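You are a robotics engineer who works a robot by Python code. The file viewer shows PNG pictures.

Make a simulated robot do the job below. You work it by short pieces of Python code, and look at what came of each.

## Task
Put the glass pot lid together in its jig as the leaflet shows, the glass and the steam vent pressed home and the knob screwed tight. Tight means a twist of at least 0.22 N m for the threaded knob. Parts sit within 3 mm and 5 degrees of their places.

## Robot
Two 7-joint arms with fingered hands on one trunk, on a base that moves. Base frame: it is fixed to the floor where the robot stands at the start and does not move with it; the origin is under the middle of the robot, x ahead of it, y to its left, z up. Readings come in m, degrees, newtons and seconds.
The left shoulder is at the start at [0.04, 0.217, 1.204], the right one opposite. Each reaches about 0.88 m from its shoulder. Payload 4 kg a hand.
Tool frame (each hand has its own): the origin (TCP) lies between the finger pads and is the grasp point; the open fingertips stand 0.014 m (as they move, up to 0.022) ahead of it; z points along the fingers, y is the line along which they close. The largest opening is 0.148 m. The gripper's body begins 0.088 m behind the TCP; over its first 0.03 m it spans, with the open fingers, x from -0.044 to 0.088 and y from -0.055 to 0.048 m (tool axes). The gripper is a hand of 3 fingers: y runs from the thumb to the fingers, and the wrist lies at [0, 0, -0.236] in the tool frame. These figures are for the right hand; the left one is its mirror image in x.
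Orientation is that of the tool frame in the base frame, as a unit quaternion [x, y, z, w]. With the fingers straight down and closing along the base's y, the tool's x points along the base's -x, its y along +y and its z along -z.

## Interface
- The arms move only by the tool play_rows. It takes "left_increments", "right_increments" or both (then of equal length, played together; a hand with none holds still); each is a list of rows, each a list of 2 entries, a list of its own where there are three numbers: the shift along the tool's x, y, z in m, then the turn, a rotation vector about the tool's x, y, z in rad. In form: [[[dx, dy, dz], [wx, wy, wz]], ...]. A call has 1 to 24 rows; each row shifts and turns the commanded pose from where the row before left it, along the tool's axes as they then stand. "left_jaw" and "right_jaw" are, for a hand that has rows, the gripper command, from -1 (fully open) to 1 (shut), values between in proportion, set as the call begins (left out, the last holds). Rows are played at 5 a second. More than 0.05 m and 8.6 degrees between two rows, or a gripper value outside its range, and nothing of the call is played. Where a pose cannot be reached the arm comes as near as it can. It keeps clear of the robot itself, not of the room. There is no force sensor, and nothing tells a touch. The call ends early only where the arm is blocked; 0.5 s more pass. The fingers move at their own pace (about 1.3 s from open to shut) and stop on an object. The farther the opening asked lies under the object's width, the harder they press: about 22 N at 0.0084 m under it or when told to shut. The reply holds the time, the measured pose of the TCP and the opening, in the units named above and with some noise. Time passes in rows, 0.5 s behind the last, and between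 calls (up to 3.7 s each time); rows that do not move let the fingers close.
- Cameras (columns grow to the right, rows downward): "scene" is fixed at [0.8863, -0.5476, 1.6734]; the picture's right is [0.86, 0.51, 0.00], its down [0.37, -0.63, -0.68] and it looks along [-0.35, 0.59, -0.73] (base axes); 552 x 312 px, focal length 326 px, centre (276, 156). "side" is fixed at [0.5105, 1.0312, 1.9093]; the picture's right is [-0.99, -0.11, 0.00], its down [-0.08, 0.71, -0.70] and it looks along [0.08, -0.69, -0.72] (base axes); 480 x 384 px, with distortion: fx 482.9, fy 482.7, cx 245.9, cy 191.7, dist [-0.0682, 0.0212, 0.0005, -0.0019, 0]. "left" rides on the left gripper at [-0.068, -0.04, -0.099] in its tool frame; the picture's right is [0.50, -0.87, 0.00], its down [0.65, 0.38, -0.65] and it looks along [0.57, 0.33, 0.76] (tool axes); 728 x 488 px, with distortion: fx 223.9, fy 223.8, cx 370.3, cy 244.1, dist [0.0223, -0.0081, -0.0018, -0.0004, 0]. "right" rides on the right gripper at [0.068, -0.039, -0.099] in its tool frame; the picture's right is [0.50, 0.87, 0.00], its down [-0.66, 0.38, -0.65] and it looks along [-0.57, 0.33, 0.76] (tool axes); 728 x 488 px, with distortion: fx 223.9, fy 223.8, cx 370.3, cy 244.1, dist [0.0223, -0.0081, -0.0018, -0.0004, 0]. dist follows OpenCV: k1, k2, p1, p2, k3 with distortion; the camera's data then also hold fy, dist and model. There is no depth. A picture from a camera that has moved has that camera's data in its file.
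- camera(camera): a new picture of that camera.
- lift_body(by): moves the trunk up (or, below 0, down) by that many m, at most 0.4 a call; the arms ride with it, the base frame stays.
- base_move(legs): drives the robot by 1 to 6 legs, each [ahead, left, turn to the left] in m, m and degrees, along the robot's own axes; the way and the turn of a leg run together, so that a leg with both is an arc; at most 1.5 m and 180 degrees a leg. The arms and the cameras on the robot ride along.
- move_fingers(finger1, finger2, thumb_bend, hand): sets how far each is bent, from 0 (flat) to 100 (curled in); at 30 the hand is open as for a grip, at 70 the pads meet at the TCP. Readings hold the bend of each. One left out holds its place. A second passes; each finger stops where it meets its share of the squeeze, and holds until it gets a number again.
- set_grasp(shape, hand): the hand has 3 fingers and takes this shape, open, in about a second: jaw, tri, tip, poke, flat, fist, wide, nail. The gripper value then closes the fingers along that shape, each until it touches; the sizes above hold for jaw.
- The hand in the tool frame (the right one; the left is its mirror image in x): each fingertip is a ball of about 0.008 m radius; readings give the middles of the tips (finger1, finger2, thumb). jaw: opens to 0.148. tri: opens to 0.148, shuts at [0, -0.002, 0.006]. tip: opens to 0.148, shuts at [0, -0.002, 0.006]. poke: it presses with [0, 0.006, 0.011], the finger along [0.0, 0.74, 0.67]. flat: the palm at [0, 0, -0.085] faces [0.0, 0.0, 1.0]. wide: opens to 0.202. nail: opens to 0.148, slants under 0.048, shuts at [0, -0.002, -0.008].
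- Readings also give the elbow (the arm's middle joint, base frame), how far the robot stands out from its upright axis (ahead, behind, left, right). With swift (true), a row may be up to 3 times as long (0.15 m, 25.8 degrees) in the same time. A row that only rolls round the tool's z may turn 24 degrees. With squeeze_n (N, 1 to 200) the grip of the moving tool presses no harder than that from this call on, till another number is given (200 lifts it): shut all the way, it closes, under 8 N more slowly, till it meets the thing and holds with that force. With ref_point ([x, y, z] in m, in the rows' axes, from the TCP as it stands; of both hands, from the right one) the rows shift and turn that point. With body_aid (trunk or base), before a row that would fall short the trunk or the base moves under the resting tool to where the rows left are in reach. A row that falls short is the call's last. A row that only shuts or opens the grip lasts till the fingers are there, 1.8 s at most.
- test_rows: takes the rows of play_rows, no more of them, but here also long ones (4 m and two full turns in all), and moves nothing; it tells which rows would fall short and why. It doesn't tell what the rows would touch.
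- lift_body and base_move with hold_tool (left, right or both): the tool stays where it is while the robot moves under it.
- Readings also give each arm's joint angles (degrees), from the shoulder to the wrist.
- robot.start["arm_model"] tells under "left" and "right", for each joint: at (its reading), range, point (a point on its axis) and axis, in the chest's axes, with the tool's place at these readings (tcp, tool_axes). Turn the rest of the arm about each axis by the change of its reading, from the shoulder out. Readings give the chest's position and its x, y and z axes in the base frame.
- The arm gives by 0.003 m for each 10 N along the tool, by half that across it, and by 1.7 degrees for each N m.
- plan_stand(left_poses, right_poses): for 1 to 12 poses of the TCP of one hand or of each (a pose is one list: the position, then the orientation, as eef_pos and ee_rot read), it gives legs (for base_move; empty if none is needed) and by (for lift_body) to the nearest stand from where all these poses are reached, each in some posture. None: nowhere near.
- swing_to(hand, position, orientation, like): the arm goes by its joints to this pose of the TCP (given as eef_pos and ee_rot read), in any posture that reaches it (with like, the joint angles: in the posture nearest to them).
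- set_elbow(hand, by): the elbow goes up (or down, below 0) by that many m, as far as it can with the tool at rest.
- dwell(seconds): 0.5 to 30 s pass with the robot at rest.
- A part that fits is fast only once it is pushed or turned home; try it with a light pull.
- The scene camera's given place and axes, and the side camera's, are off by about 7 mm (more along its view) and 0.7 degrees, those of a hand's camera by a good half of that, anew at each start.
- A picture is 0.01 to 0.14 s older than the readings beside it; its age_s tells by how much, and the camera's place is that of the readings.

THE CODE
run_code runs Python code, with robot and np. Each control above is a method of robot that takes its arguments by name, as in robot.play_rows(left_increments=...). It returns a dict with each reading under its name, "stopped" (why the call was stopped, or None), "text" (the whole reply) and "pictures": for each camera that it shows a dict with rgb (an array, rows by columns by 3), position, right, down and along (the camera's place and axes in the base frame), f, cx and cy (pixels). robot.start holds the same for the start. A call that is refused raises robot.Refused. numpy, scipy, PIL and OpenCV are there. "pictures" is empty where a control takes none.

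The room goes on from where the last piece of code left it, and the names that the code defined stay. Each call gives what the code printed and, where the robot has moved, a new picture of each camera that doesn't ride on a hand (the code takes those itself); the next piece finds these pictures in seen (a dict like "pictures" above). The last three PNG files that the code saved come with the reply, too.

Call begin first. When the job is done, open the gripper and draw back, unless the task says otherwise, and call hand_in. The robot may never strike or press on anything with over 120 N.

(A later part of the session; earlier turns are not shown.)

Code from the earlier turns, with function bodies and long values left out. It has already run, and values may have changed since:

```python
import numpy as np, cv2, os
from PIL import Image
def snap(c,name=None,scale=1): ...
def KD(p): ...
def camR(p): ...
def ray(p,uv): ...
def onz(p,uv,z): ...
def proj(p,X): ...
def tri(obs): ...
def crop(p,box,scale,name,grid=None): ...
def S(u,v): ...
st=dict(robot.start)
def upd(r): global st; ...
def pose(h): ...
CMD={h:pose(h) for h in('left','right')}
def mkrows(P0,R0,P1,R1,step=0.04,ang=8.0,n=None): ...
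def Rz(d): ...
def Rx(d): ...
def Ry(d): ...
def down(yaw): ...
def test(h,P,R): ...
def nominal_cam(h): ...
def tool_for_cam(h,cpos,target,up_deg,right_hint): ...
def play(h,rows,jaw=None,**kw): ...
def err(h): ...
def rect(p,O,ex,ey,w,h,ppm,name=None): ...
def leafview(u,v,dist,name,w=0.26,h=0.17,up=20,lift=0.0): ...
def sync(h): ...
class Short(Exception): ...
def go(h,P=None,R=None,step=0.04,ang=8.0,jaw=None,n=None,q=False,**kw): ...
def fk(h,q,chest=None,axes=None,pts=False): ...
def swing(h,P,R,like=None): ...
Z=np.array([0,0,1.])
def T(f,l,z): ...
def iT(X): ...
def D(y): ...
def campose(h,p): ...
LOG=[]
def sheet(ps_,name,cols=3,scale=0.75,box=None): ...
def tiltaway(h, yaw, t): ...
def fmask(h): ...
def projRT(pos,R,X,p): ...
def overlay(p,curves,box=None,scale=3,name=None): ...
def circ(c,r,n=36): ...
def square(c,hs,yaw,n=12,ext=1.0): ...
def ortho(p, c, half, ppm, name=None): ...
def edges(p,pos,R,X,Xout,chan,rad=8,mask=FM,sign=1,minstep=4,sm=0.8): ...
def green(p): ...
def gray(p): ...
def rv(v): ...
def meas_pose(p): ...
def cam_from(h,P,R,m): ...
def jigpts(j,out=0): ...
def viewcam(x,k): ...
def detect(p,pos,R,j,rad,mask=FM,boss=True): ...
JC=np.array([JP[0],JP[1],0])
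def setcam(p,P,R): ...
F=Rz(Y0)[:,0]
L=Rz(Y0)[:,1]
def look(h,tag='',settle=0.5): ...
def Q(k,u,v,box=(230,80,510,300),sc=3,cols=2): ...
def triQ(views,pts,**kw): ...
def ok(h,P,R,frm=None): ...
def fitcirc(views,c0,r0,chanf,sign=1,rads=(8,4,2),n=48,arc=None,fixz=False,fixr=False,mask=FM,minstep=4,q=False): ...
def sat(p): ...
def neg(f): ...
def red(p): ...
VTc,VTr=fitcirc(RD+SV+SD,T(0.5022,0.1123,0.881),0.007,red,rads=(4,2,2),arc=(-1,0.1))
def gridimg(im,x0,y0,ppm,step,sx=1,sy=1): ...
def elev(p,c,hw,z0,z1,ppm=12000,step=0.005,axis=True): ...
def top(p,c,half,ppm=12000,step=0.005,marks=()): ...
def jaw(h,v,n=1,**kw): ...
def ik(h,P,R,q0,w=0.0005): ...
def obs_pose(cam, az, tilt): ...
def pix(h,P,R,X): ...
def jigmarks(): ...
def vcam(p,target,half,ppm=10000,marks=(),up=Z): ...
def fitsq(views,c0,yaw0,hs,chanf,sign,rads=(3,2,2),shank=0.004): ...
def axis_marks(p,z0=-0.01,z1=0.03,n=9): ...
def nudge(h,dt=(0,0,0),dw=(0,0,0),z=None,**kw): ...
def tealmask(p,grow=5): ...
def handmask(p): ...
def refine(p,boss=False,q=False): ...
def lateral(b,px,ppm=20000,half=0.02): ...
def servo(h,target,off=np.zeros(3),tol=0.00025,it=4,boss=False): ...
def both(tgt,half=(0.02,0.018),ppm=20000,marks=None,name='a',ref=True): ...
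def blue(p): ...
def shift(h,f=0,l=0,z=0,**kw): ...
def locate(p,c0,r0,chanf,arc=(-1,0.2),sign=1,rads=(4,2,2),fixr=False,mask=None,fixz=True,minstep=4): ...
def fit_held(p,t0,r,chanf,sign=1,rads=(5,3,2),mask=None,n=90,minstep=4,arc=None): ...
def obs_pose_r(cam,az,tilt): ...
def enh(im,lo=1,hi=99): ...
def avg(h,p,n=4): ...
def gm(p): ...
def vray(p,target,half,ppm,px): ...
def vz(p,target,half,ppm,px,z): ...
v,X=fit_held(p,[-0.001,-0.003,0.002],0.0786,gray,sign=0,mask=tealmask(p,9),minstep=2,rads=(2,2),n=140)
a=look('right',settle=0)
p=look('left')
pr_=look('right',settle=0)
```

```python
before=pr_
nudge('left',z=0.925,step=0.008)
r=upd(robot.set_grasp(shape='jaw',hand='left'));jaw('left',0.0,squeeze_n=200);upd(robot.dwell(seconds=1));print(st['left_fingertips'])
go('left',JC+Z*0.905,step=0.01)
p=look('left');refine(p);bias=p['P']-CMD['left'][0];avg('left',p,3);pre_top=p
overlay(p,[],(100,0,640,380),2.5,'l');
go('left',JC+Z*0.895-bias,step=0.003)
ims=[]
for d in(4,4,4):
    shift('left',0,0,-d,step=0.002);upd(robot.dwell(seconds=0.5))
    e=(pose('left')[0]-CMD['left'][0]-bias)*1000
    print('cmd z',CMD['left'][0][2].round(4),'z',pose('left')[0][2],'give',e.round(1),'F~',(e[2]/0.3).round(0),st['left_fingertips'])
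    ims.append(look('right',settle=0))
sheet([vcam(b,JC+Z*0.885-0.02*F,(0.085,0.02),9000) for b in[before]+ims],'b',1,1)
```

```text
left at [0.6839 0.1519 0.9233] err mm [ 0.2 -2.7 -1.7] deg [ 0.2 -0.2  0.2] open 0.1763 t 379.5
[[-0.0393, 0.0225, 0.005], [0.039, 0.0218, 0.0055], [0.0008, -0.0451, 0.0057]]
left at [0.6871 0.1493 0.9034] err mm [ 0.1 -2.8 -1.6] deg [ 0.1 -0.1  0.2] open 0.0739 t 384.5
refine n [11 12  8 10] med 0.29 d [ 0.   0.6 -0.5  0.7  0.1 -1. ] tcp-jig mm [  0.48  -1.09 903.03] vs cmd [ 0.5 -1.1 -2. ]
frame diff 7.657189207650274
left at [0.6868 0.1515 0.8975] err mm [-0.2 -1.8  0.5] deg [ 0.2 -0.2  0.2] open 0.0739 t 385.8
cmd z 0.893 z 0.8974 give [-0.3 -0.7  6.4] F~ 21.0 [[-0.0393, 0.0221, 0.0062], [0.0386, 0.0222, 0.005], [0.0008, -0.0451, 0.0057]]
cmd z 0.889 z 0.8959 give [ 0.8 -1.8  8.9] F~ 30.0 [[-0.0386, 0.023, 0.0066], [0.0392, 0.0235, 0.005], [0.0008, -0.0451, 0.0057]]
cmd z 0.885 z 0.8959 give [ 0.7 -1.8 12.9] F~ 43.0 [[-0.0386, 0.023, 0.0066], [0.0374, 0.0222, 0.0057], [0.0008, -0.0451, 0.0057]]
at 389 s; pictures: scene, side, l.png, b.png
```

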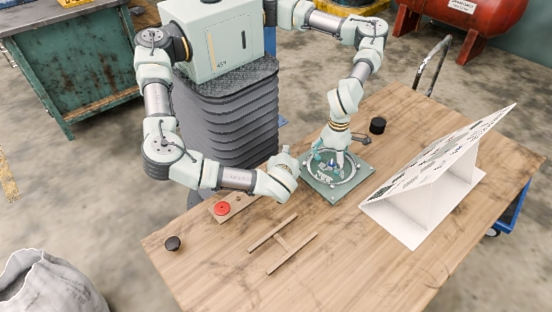

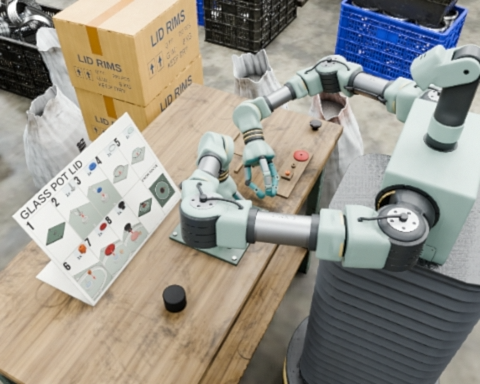

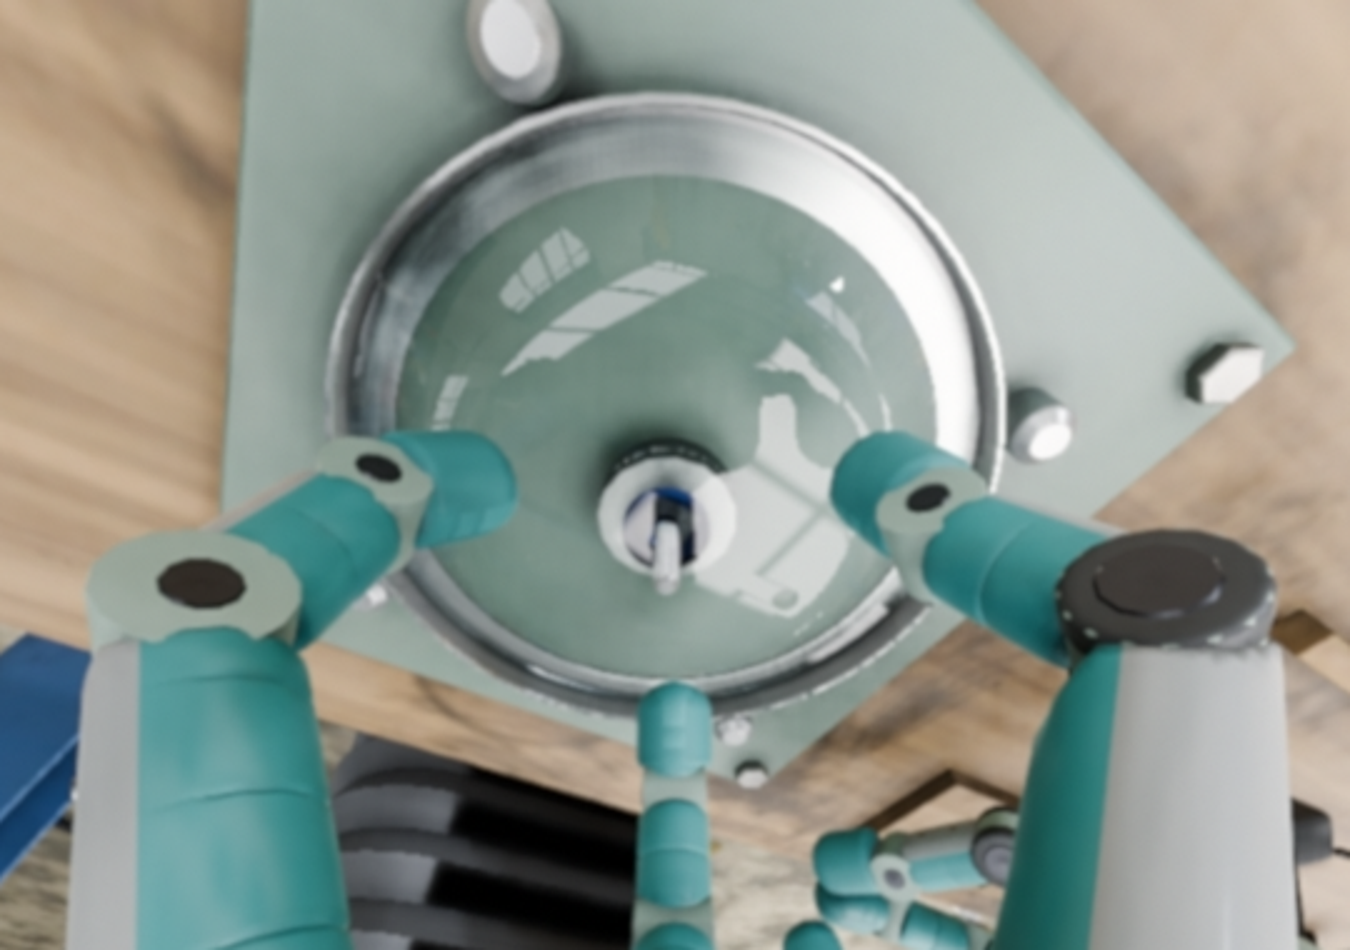

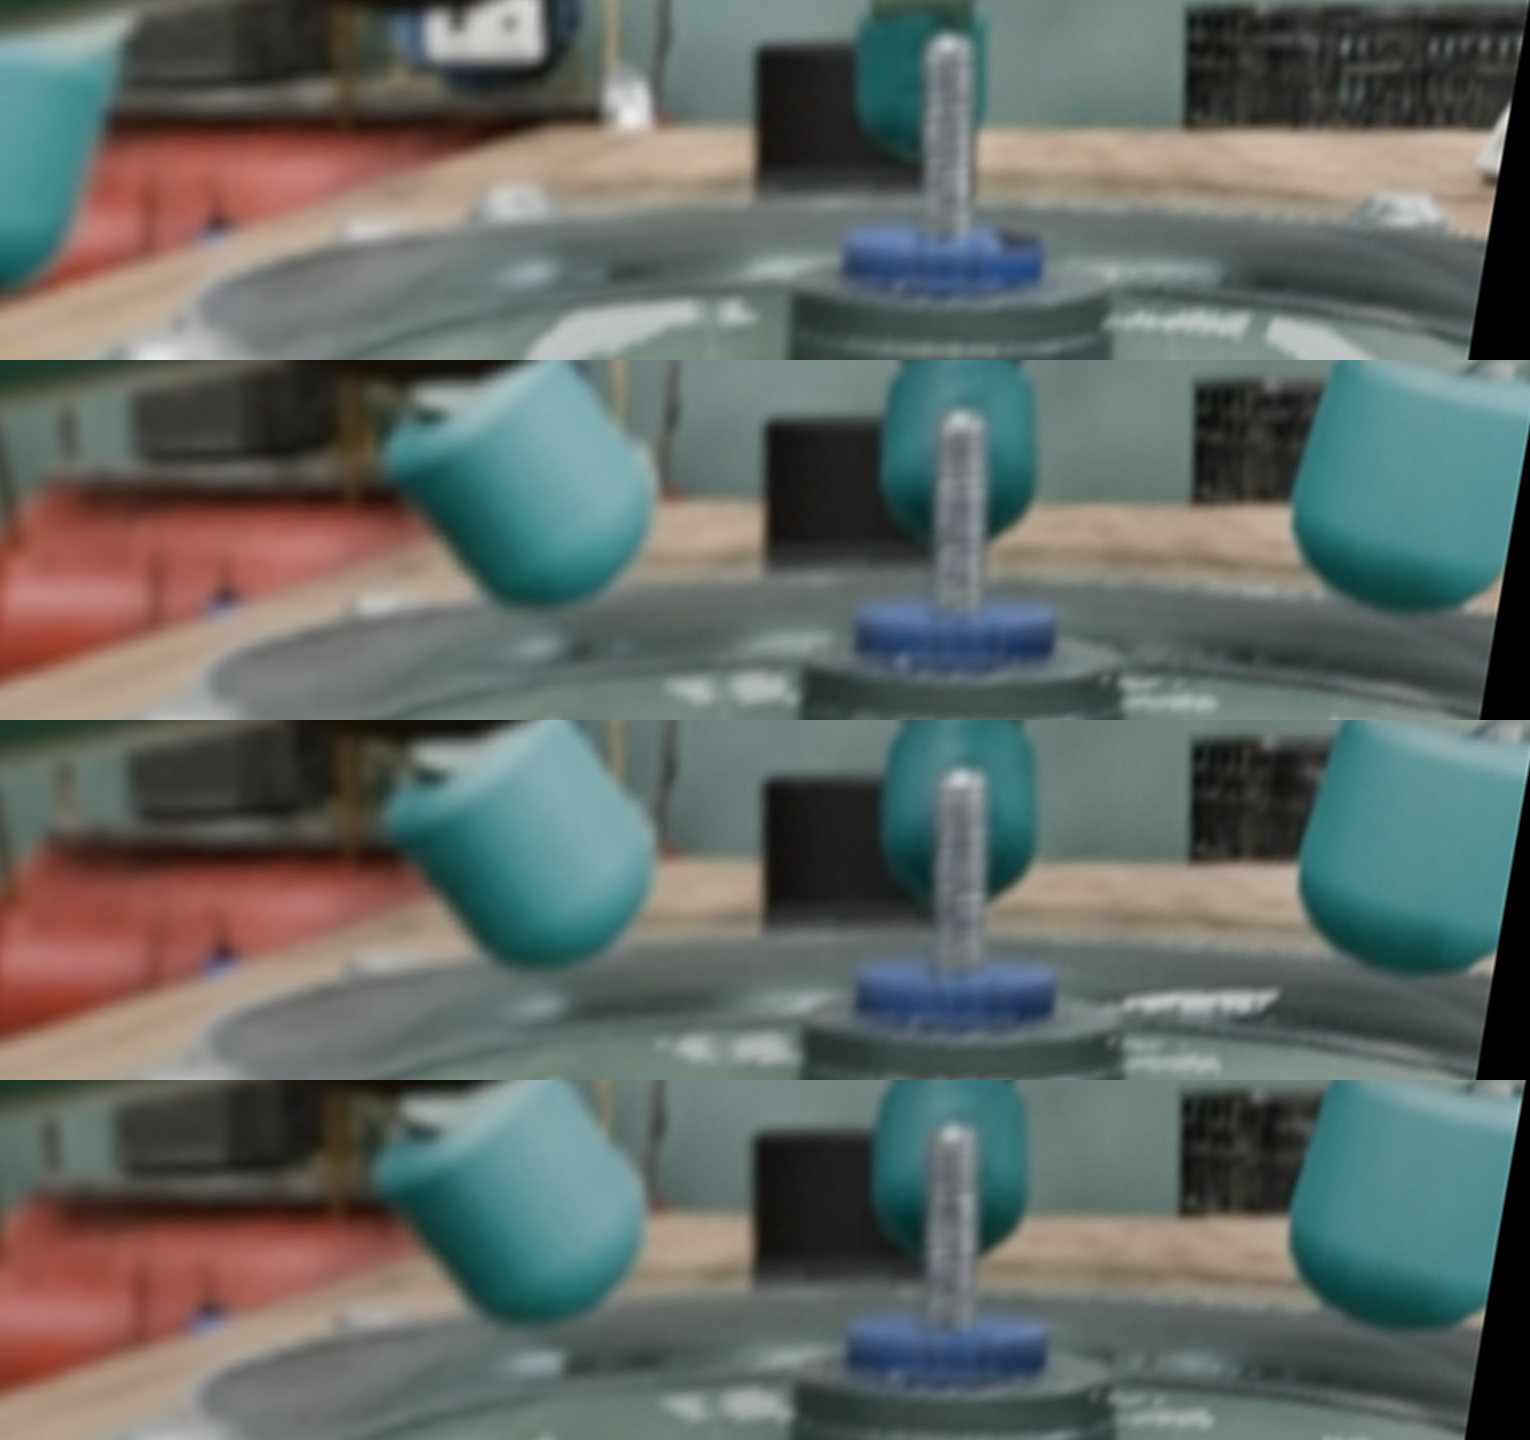

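```python
p=look('left');refine(p);pa=p
shift('left',0,0,-5,step=0.002);upd(robot.dwell(seconds=1))
e=(pose('left')[0]-CMD['left'][0]-bias)*1000
print('give',e.round(1),'F~',(e[2]/0.3).round(0),st['left_fingertips'])
p=look('left');refine(p);pb=p
b1=look('right',settle=0)
go('left',JC+Z*0.905,step=0.003)
p=look('left');refine(p);avg('left',p,3);post_top=p
b2=look('right',settle=0);avg('right',b2,3)
sheet([vcam(b,JC+Z*0.885,(0.05,0.017),14000) for b in[before,b1,b2]],'b',1,1)
sheet([top(b,JC+Z*0.881,0.05,8000,0.01) for b in(pre_top,post_top)],'a',2,1)
```

```text
refine n [11 10  7  9] med 0.26 d [-0.  -0.   0.1  0.1 -0.4 -1.3] tcp-jig mm [  0.56  -1.13 896.55] vs cmd [ 1.  -2.2 11.6]
give [ 0.8 -1.7 17.6] F~ 59.0 [[-0.0396, 0.0229, 0.0055], [0.0389, 0.0229, 0.0051], [0.0008, -0.0451, 0.0057]]
refine n [11 10  7  9] med 0.26 d [ 0.1  0.5 -0.2  0.7  0.1 -0.9] tcp-jig mm [  0.7   -1.27 896.44] vs cmd [ 1.2 -2.4 16.5]
left at [0.6874 0.1503 0.9048] err mm [ 0.4 -1.8 -0.2] deg [ 0.2 -0.2  0.1] open 0.074 t 394.6
refine n [11 12  8 10] med 0.32 d [ 0.1 -0.2 -0.8 -0.1 -0.6  0.1] tcp-jig mm [  0.56  -1.08 903.94] vs cmd [ 0.6 -1.1 -1.1]
frame diff 3.144600447366841
frame diff 4.156162740947577
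at 395 s; pictures: scene, side, b.png, a.png
```

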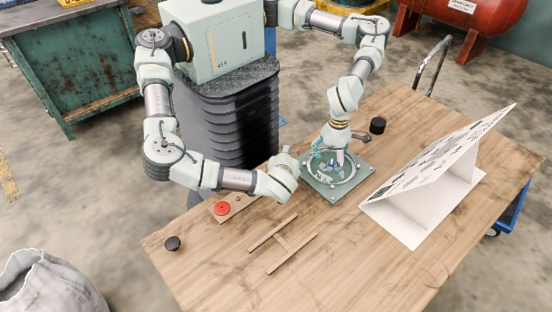

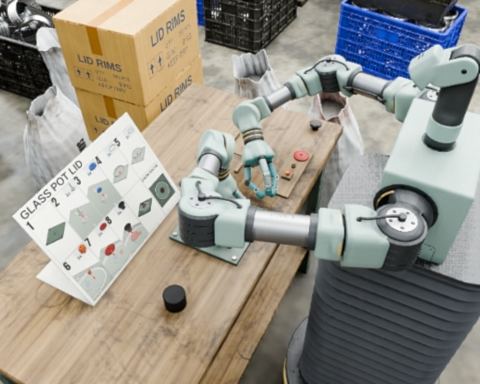

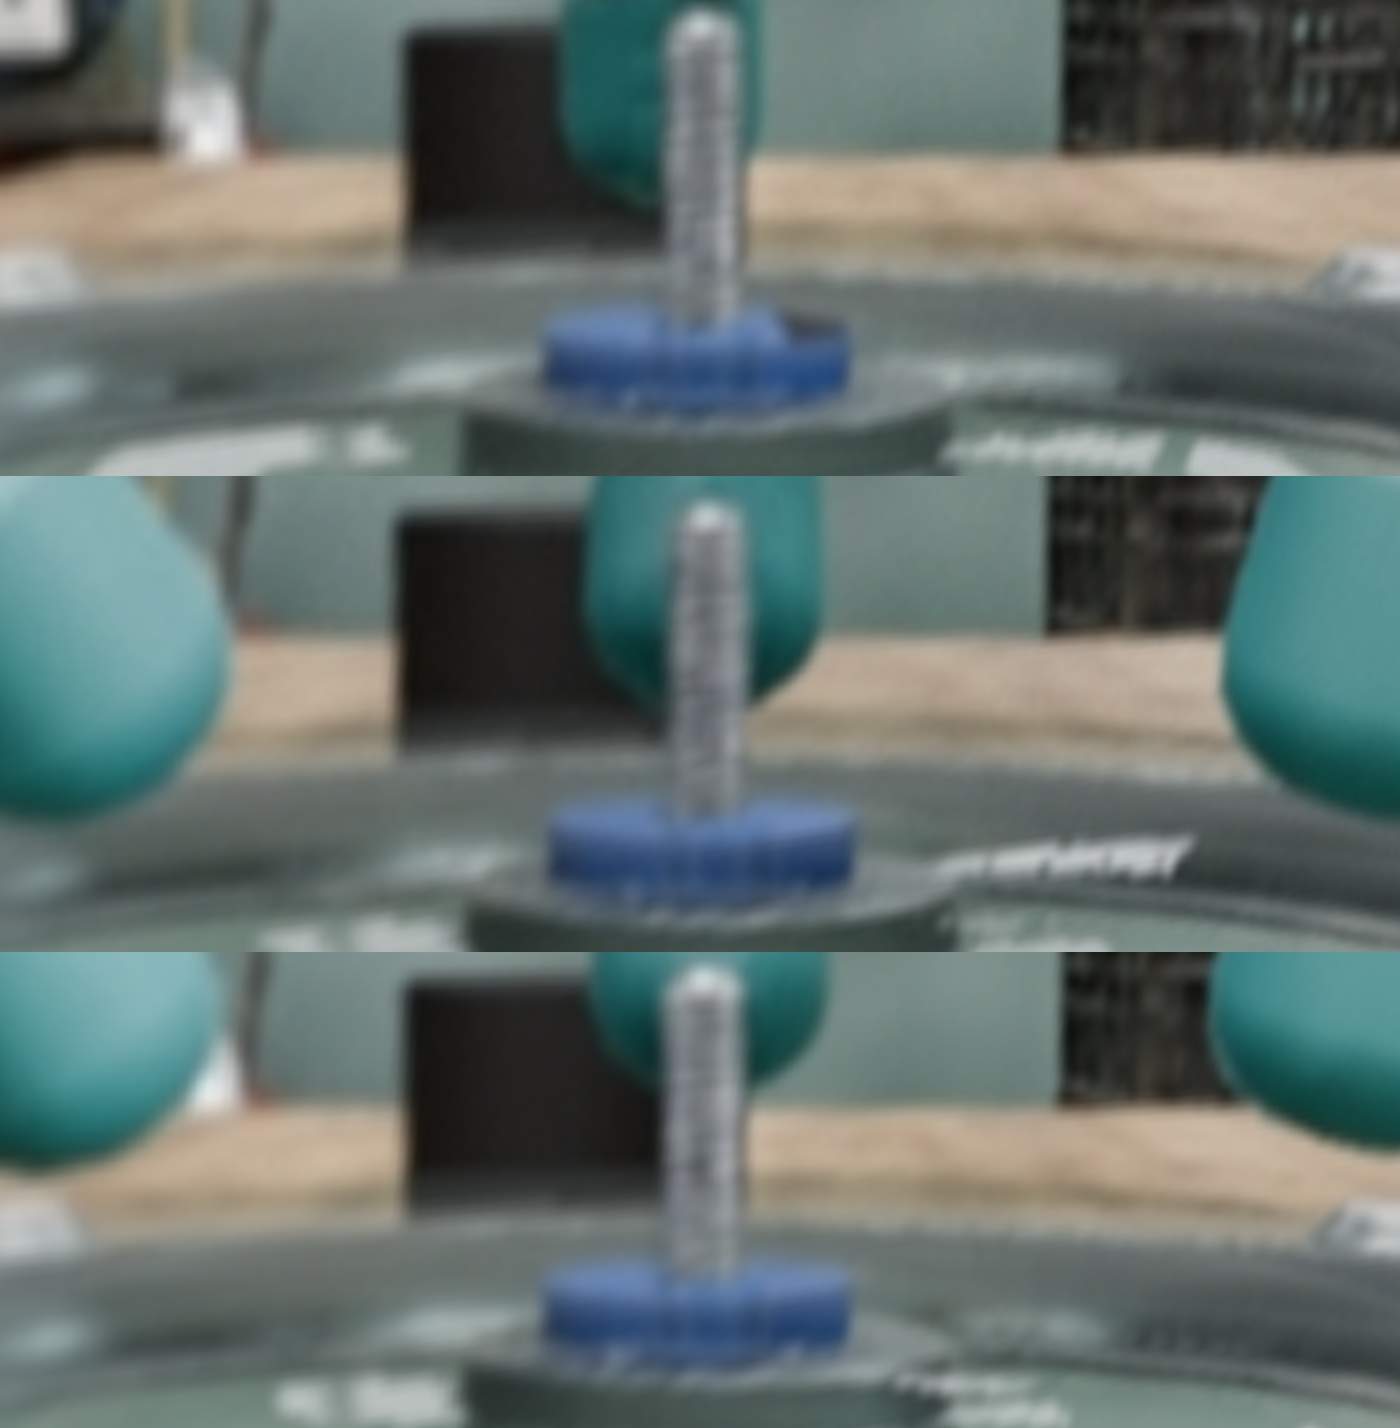

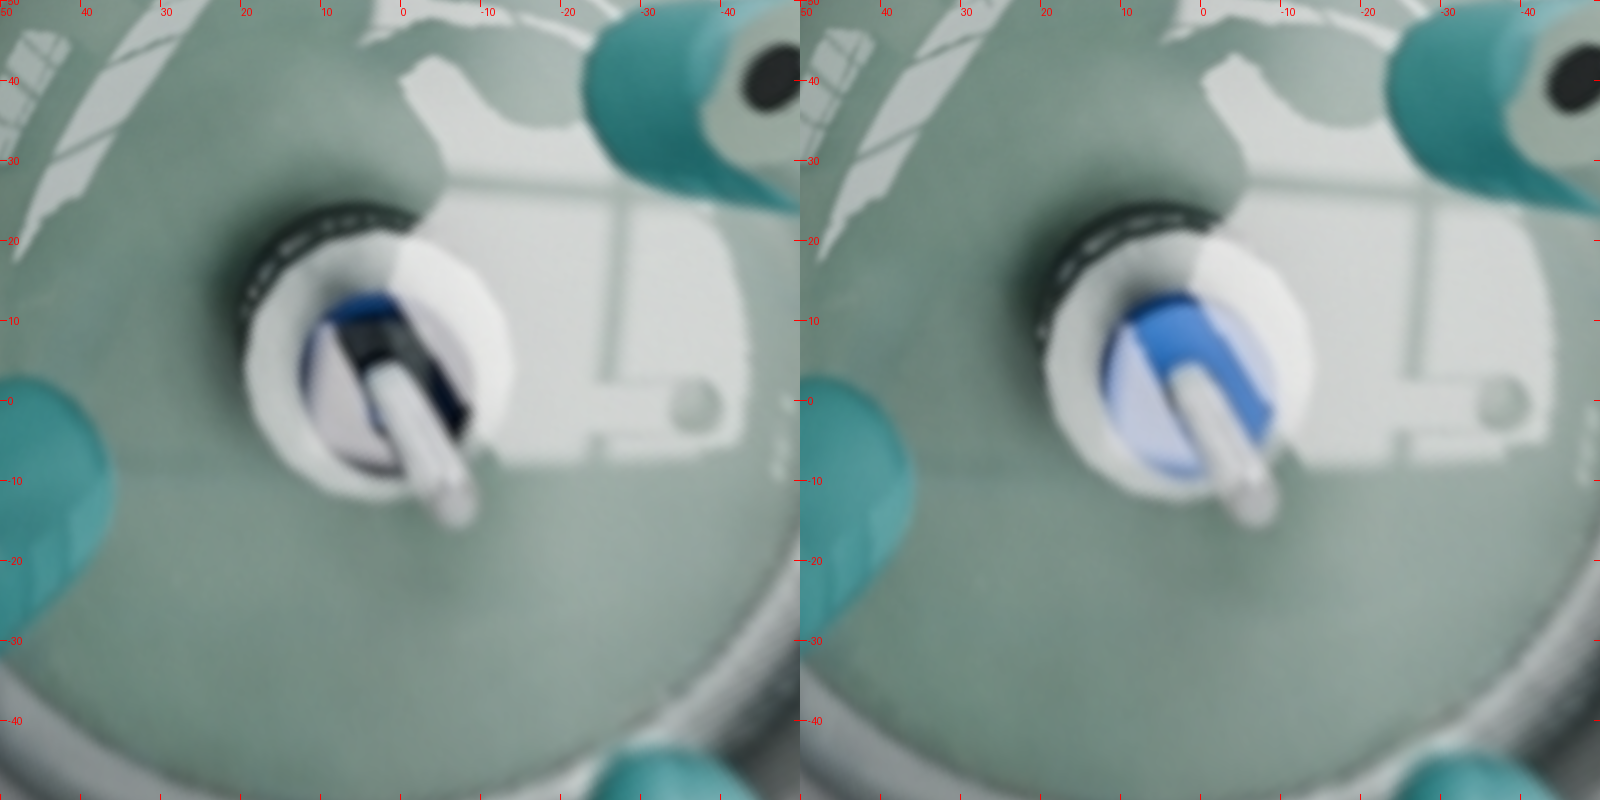

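```python
go('left',JC+Z*0.93,step=0.01,q=True)
shift('right',0,-30,60,step=0.02)
jaw('left',-0.6)
n4=len(LOG)
for yaw in(60,90,30,-20,-60):
    go('left',JC+Z*0.925-0.02*L,D(yaw),q=True);p=look('left','venthole');refine(p);avg('left',p,2)
VH=[post_top]+LOG[n4:]
VHc=JC+T(-0.0005,-0.038,0.881)
sheet([enh(top(b,VHc,0.012,22000,0.002,[circ(VHc,0.0035,16)]),0.5,99.5) for b in VH],'a',3,1)
```

```text
refine n [ 9  9 13 14] med 0.24 d [ 0.5  0.5 -0.4  0.1 -0.8 -0.3] tcp-jig mm [  0.31 -21.14 923.95] vs cmd [ 0.3 -1.1 -1.1]
frame diff 11.170041621629736
refine n [ 8  7 13 20] med 0.25 d [-0.2 -0.4 -0.4  0.1 -0.5  0.8] tcp-jig mm [ -0.15 -21.82 923.08] vs cmd [-0.2 -1.8 -1.9]
frame diff 20.32719798985168
refine n [ 0  7 18 15] med 0.27 d [-0.1 -0.2  0.1 -0.1 -0.8 -1.1] tcp-jig mm [  0.52 -21.87 922.9 ] vs cmd [ 0.5 -1.9 -2.1]
frame diff 5.904952373446226
refine n [10 13 16 11] med 0.28 d [ 0.4  0.4  0.   0.2  0.1 -0. ] tcp-jig mm [  0.49 -21.61 923.38] vs cmd [ 0.5 -1.6 -1.6]
frame diff 6.042147060589683
refine n [ 8 17  4 22] med 0.25 d [ 0.5  0.2 -0.5  0.2 -0.4  0.2] tcp-jig mm [  0.56 -22.65 922.82] vs cmd [ 0.6 -2.6 -2.2]
frame diff 2.5007965907043777
at 410 s; pictures: scene, side, a.png
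```

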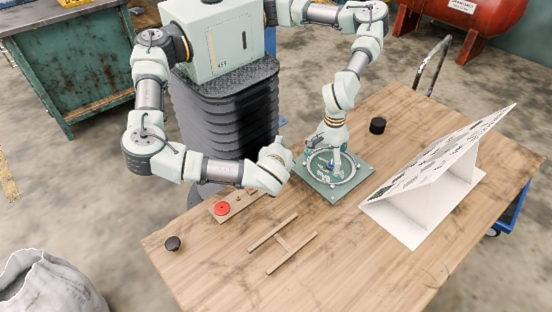

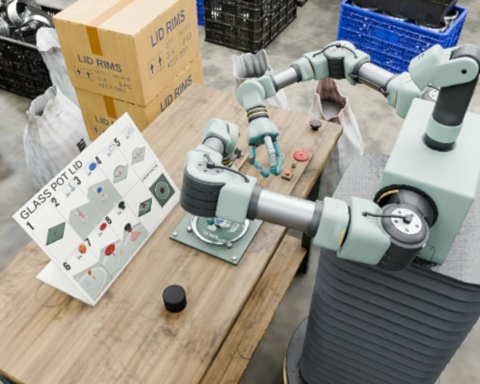

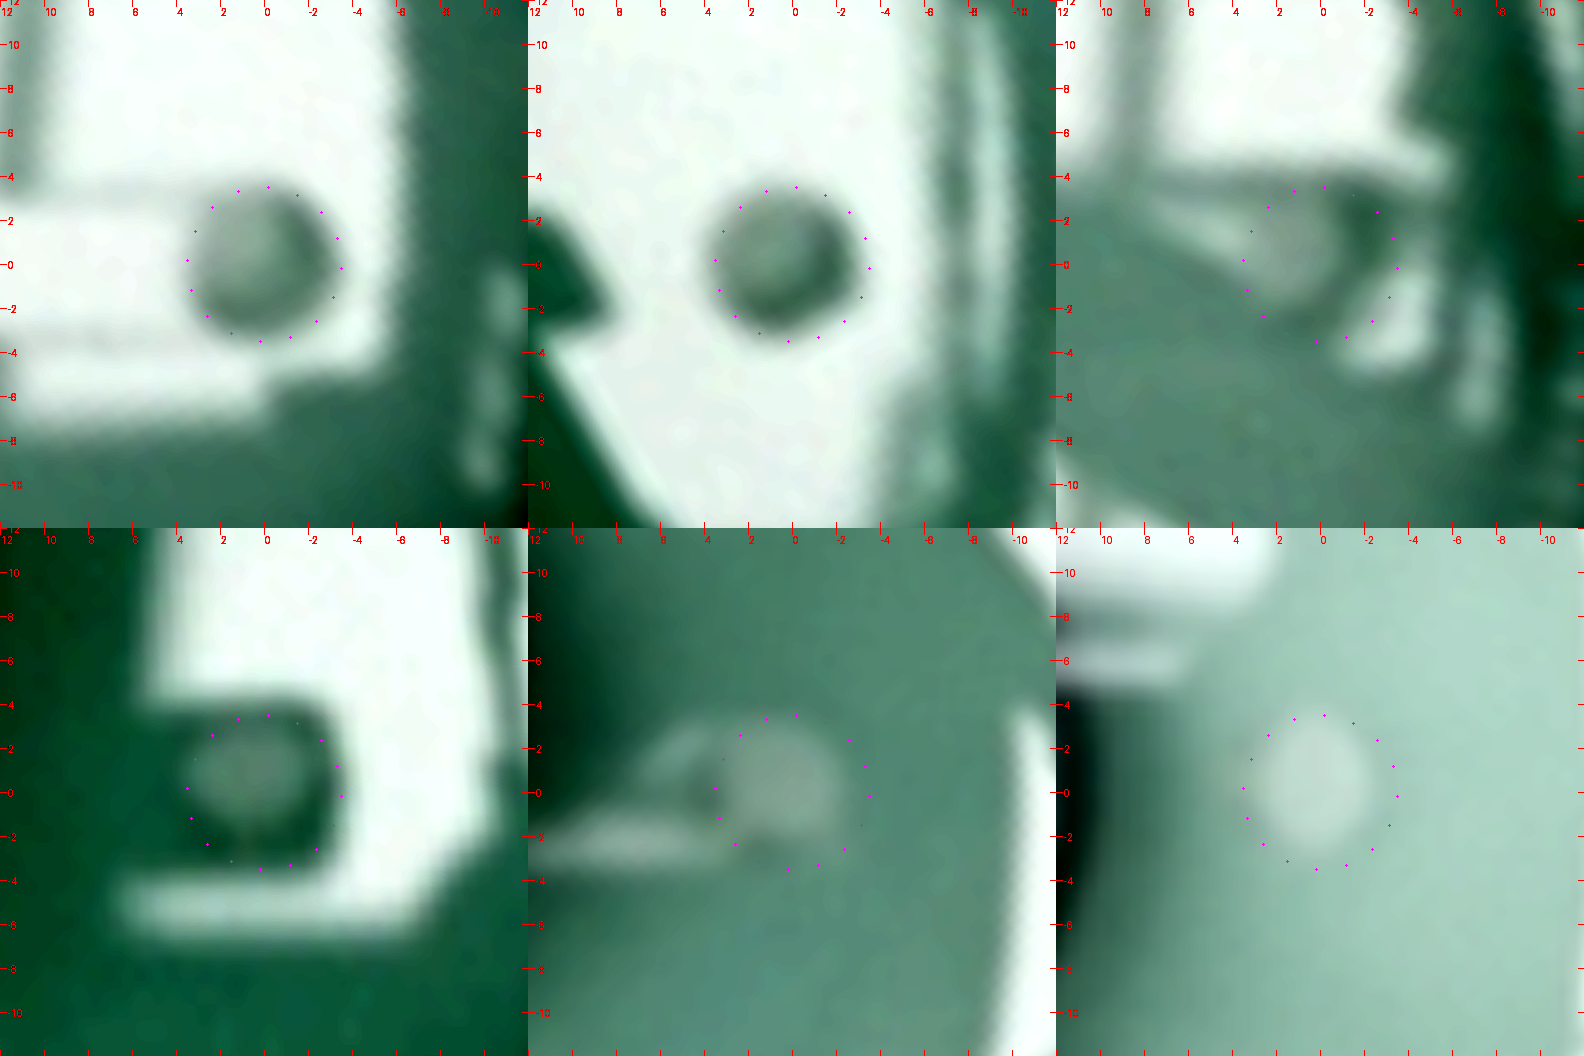

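```python
VHc=JC+T(-0.00035,-0.03735,0.8815)
CMD['left']=(CMD['left'][0]+T(0.4,-1.6,-1.6)/1000,CMD['left'][1])
go('left',JC+Z*0.99,D(0),q=True)
jaw('left',0.8)
OBS=obs_pose((0.642,0.528,0.913),-150,56)
print(iT(OBS[0]),pix('left',*OBS,[VHc,VHc+Z*0.03,JC+Z*0.88]))
P=OBS[0]+Z*0.08
if ok('left',P,OBS[1]):
    go('left',P,OBS[1]);print(st['left_joint angles'],iT(st['left_elbow']))
    if ok('left',*OBS): go('left',*OBS,step=0.015);print(st['left_joint angles'],iT(st['left_elbow']))
go('right',T(0.52,0.15,1.0),D(120))
jaw('right',0.58,squeeze_n=200)
go('right',[VTc[0],VTc[1],0.95],q=True)
go('right',[VTc[0],VTc[1],0.90],step=0.015)
p=look('right');print(iT(p['P']),st['right_fingertips'])
c,t=locate(p,np.r_[VTc[:2],0.8812],0.0013,neg(gray),arc=(-1,1),rads=(3,2))
c2,t2=locate(p,np.r_[VTc[:2],0.880],0.0074,red,arc=(-1,0.1))
pl_=look('left',settle=0)
sheet([vcam(p,VTc,0.025,14000,[circ(c2,0.0074),axis_marks(p,0,0.02,5)]),vcam(pl_,VHc,0.025,14000,[circ(VHc,0.0033,16)])],'a',2,1)
```

```text
[0.5363 0.4676 0.9241] [[619. 161.]
 [612. 213.]
 [596. 149.]]
left at [0.6597 0.2622 1.0046] err mm [-1.8  0.3  0.5] deg [ 0.  -0.1 -0.1] open 0.0147 t 417.6
[93.7, 32.9, -110.6, 66.7, -77.8, 129.2, -46.2] [0.4523 0.6788 1.211 ]
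left at [0.661  0.2612 0.9244] err mm [-0.5 -0.7  0.3] deg [ 0.  -0.1 -0.1] open 0.0147 t 419.4
[85.3, 30.3, -111.2, 60.7, -78.9, 124.2, -49.7] [0.4628 0.6676 1.1616]
right at [ 0.542  -0.0314  1.0005] err mm [1.7 0.7 0.5] deg [ 0.3 -0.1  0.2] open 0.0144 t 421.6
right at [ 0.5096 -0.0605  0.8992] err mm [-1.5  1.1 -0.8] deg [ 0.2 -0.1  0.2] open 0.0302 t 425.6
[0.5013 0.1134 0.9002] [[0.0202, 0.012, 0.0066], [-0.02, 0.0111, 0.0057], [-0.0001, -0.0228, 0.0065]]
c [0.5013 0.1128 0.8812] r 0.0012 n 50 med 0.03
in tool frame mm [ 0.67  0.3  18.97]
c [0.5012 0.1129 0.88  ] r 0.0074 n 28 med 0.1
in tool frame mm [ 0.54  0.36 20.17]
at 426 s; pictures: scene, side, a.png
```

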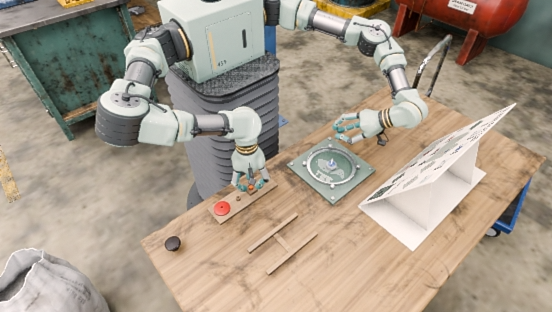

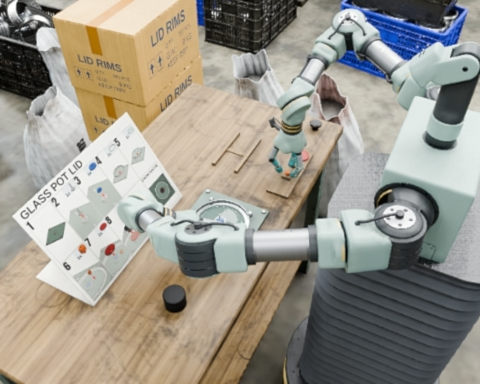

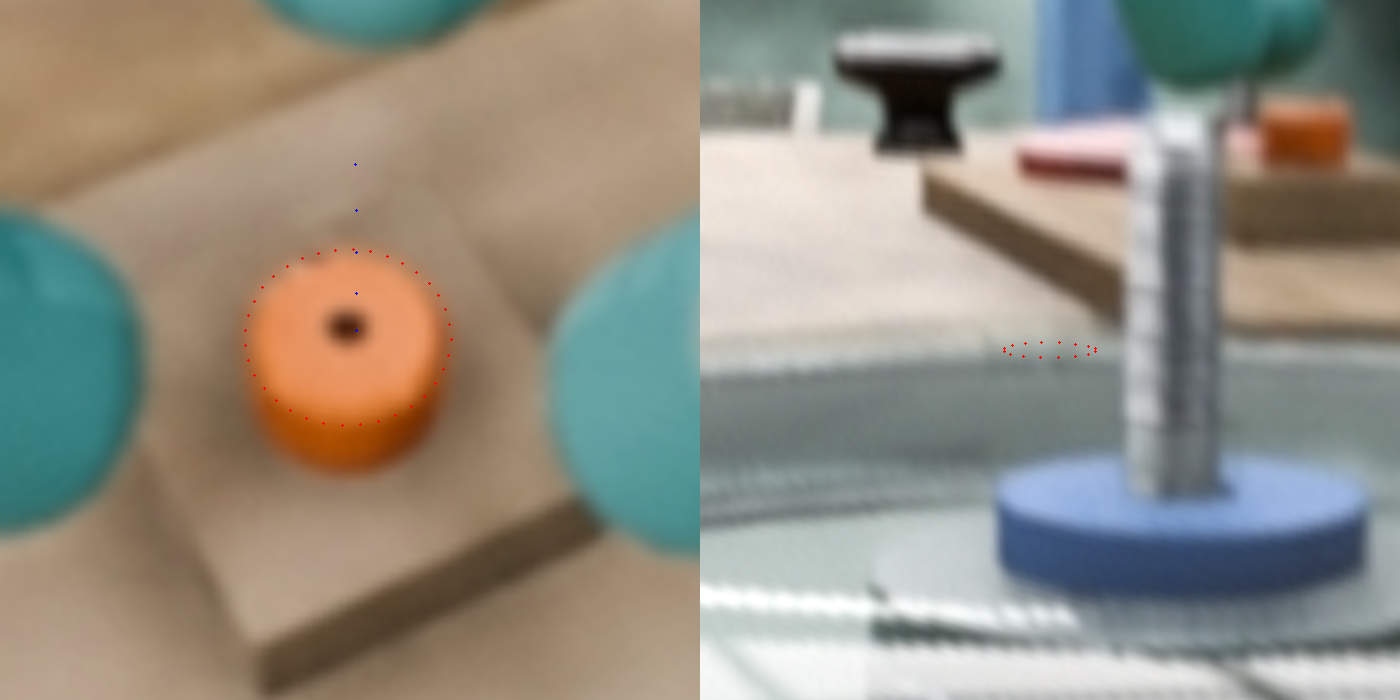

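```python
nudge('right',dt=(0.55,0.3,0),z=0.8865,step=0.003)
p=look('right');print(iT(p['P']),st['right_fingertips'])
c,t=locate(p,np.r_[VTc[:2],0.8812],0.0013,neg(gray),arc=(-1,1),rads=(3,2))
pl_=look('left',settle=0)
sheet([vcam(p,VTc,0.025,14000,[axis_marks(p,0,0.02,5)]),vcam(pl_,VTc,0.035,10000)],'a',2,1)
```

```text
right at [ 0.5097 -0.0619  0.887 ] err mm [-1.2  0.3  0.5] deg [ 0.2 -0.1  0.2] open 0.0302 t 427.7
[0.5021 0.112  0.8864] [[0.0202, 0.012, 0.0066], [-0.02, 0.0111, 0.0057], [-0.0001, -0.0228, 0.0065]]
c [0.5017 0.113  0.8812] r 0.0013 n 50 med 0.03
in tool frame mm [-1.09 -0.22  5.19]
at 428 s; pictures: scene, side, a.png
```

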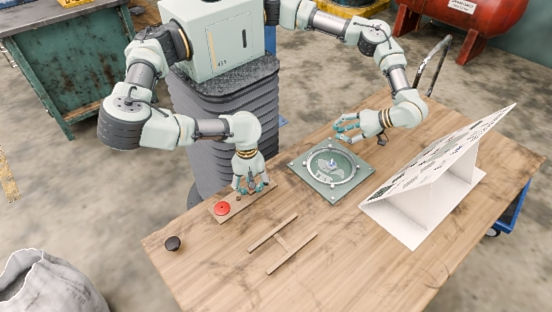

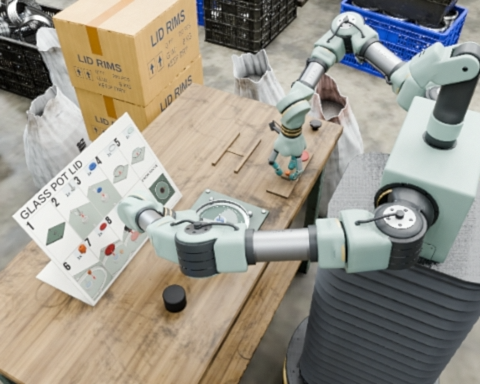

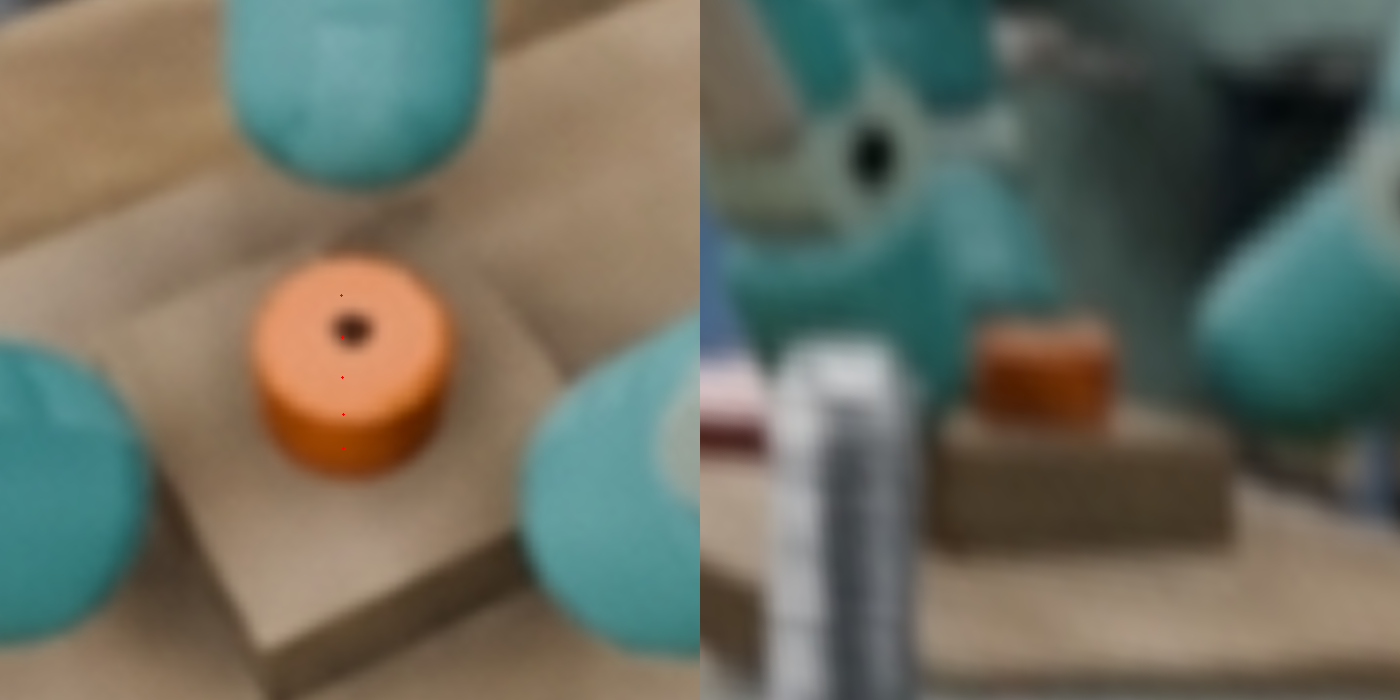

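```python
nudge('right',dt=(-0.8,-0.15,0),q=True)
jaw('right',1,squeeze_n=6);upd(robot.dwell(seconds=1))
p0=look('right');print(iT(p0['P']),st['right_fingertips'],st['right_opening'])
a=look('left',settle=0)
nudge('right',dw=(0,0,14),step=0.0015)
p=look('right');print(iT(p['P']),st['right_fingertips'],st['right_opening'])
pl_=look('left',settle=0)
sheet([vcam(p0,p0['P'],0.025,14000,[axis_marks(p0,0,0.02,5)]),vcam(a,VTc,0.035,10000),vcam(p,p['P'],0.025,14000,[axis_marks(p,0,0.02,5)]),vcam(pl_,VTc,0.035,10000)],'a',2,1)
```

```text
[0.5023 0.1139 0.8869] [[0.0152, 0.0095, 0.0067], [-0.017, 0.0109, 0.0057], [0.0, -0.0178, 0.0066]] 0.0177
right at [ 0.5109 -0.061   0.9   ] err mm [-0.   0.4 -0.5] deg [0.2 0.  0. ] open 0.0001 t 434.0
[0.5017 0.1125 0.8997] [[0.0054, 0.0044, 0.0051], [-0.0072, 0.0043, 0.0057], [0.0011, -0.0062, 0.0056]] 0.0001
at 434 s; pictures: scene, side, a.png
```

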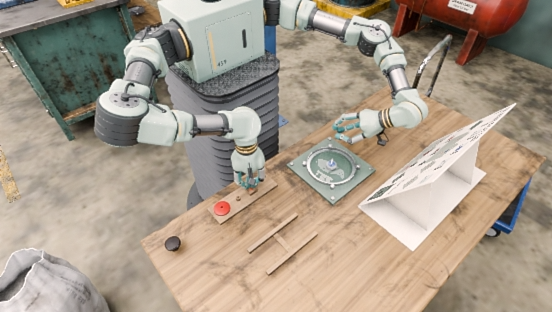

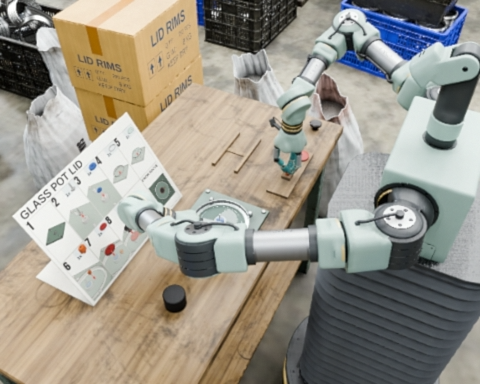

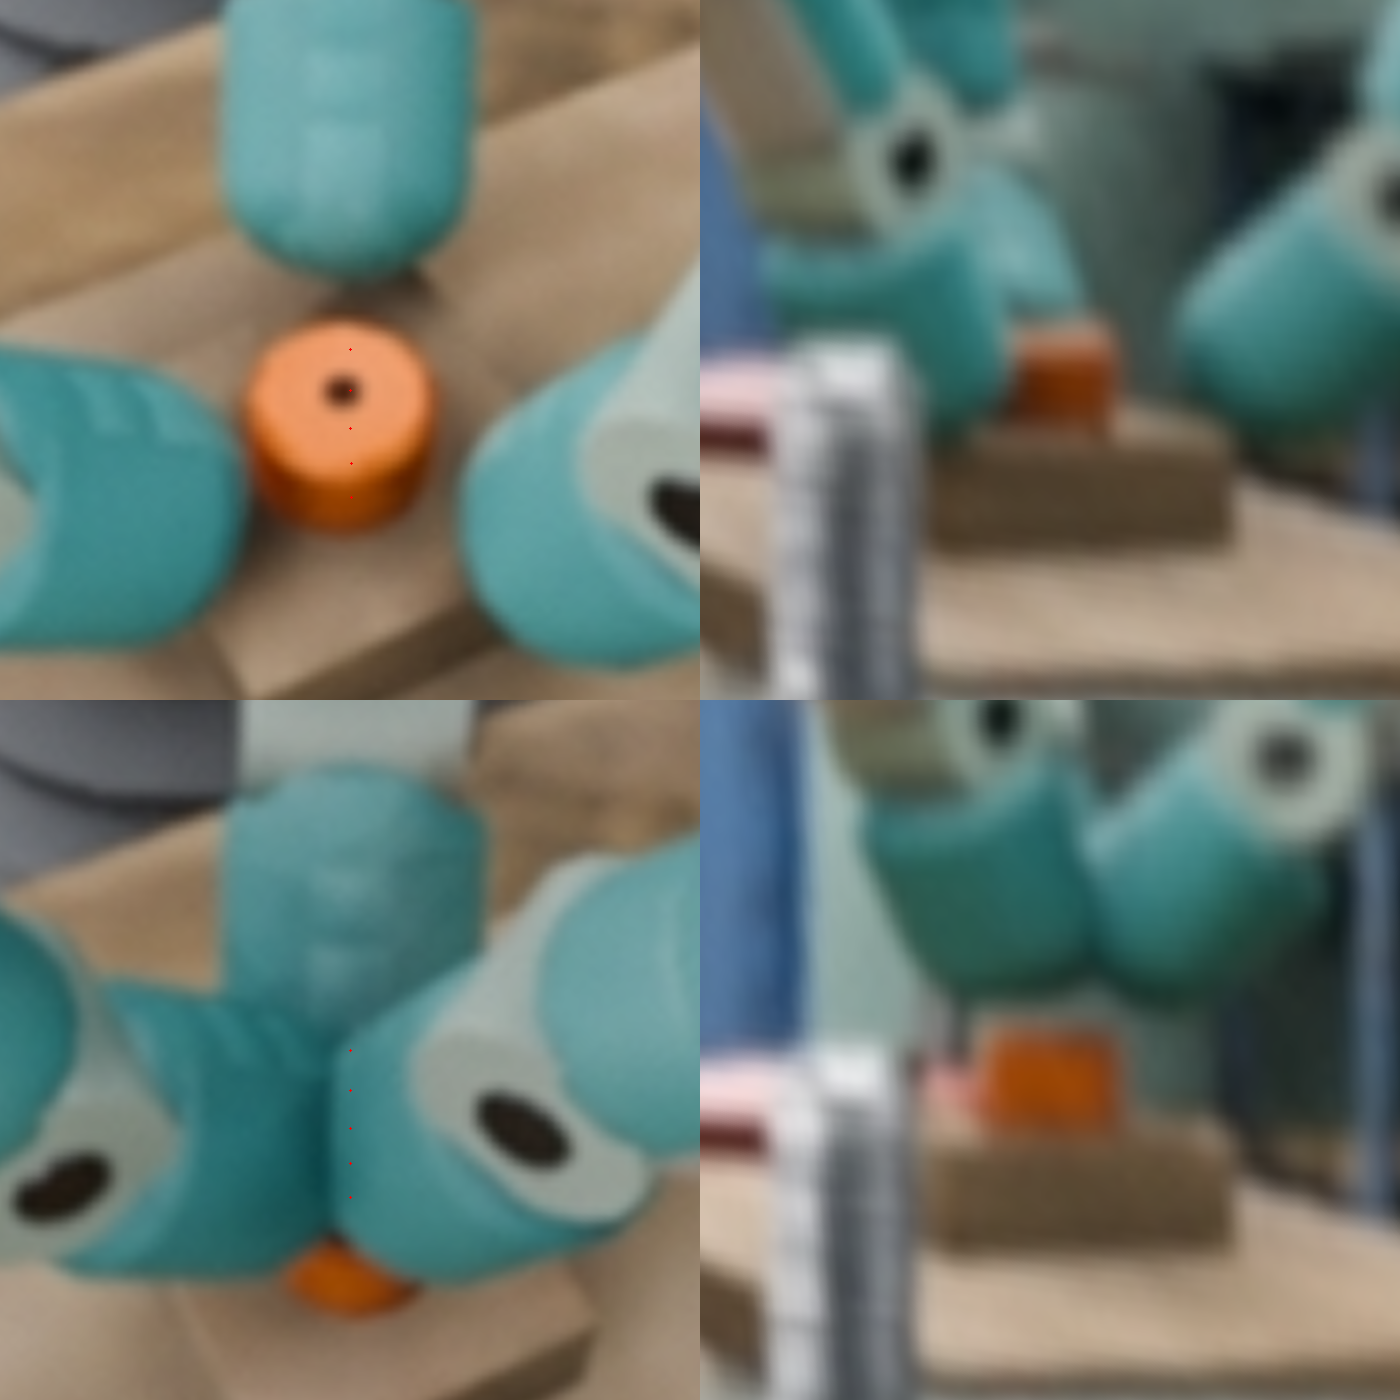

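```python
nudge('right',z=0.95,step=0.015,q=True)
go('right',T(0.60,0.30,0.935),D(120),q=True)
r=upd(robot.set_grasp(shape='nail',hand='right'));print(r['right_opening'],r['right_fingertips'])
ims=[]
for v in(0.35,0.6,0.8):
    r=jaw('right',v,squeeze_n=200);r=upd(robot.dwell(seconds=1));t=np.array(r['right_fingertips']);print(v,r['right_opening'],r['right_bend'],np.linalg.norm(t[:,:2],axis=1),t[:,2],r['clock'])
    p=look('right',settle=0);b=look('left',settle=0)
    ims.append(vcam(b,p['P'],(0.045,0.025),9000,[axis_marks(p,-0.01,0.02,7)]))
ims.append(vcam(p,p['P'],(0.045,0.025),9000,[axis_marks(p,-0.01,0.02,7)]))
sheet(ims,'a',2,1)
```

```text
0.1413 [[0.0688, 0.0392, 0.0076], [-0.0672, 0.0391, 0.0079], [-0.0001, -0.0788, 0.0077]]
0.35 0.0489 [61.0, 61.0, 49.0] [0.032  0.0323 0.0324] [-0.0078 -0.0097 -0.0081] 442.4
0.6 0.0283 [67.0, 67.0, 55.0] [0.0238 0.0215 0.0232] [-0.0084 -0.0084 -0.008 ] 445.0
0.8 0.0138 [72.0, 71.0, 60.0] [0.0151 0.0149 0.0157] [-0.0079 -0.0073 -0.0082] 447.3
at 447 s; pictures: scene, side, a.png
```

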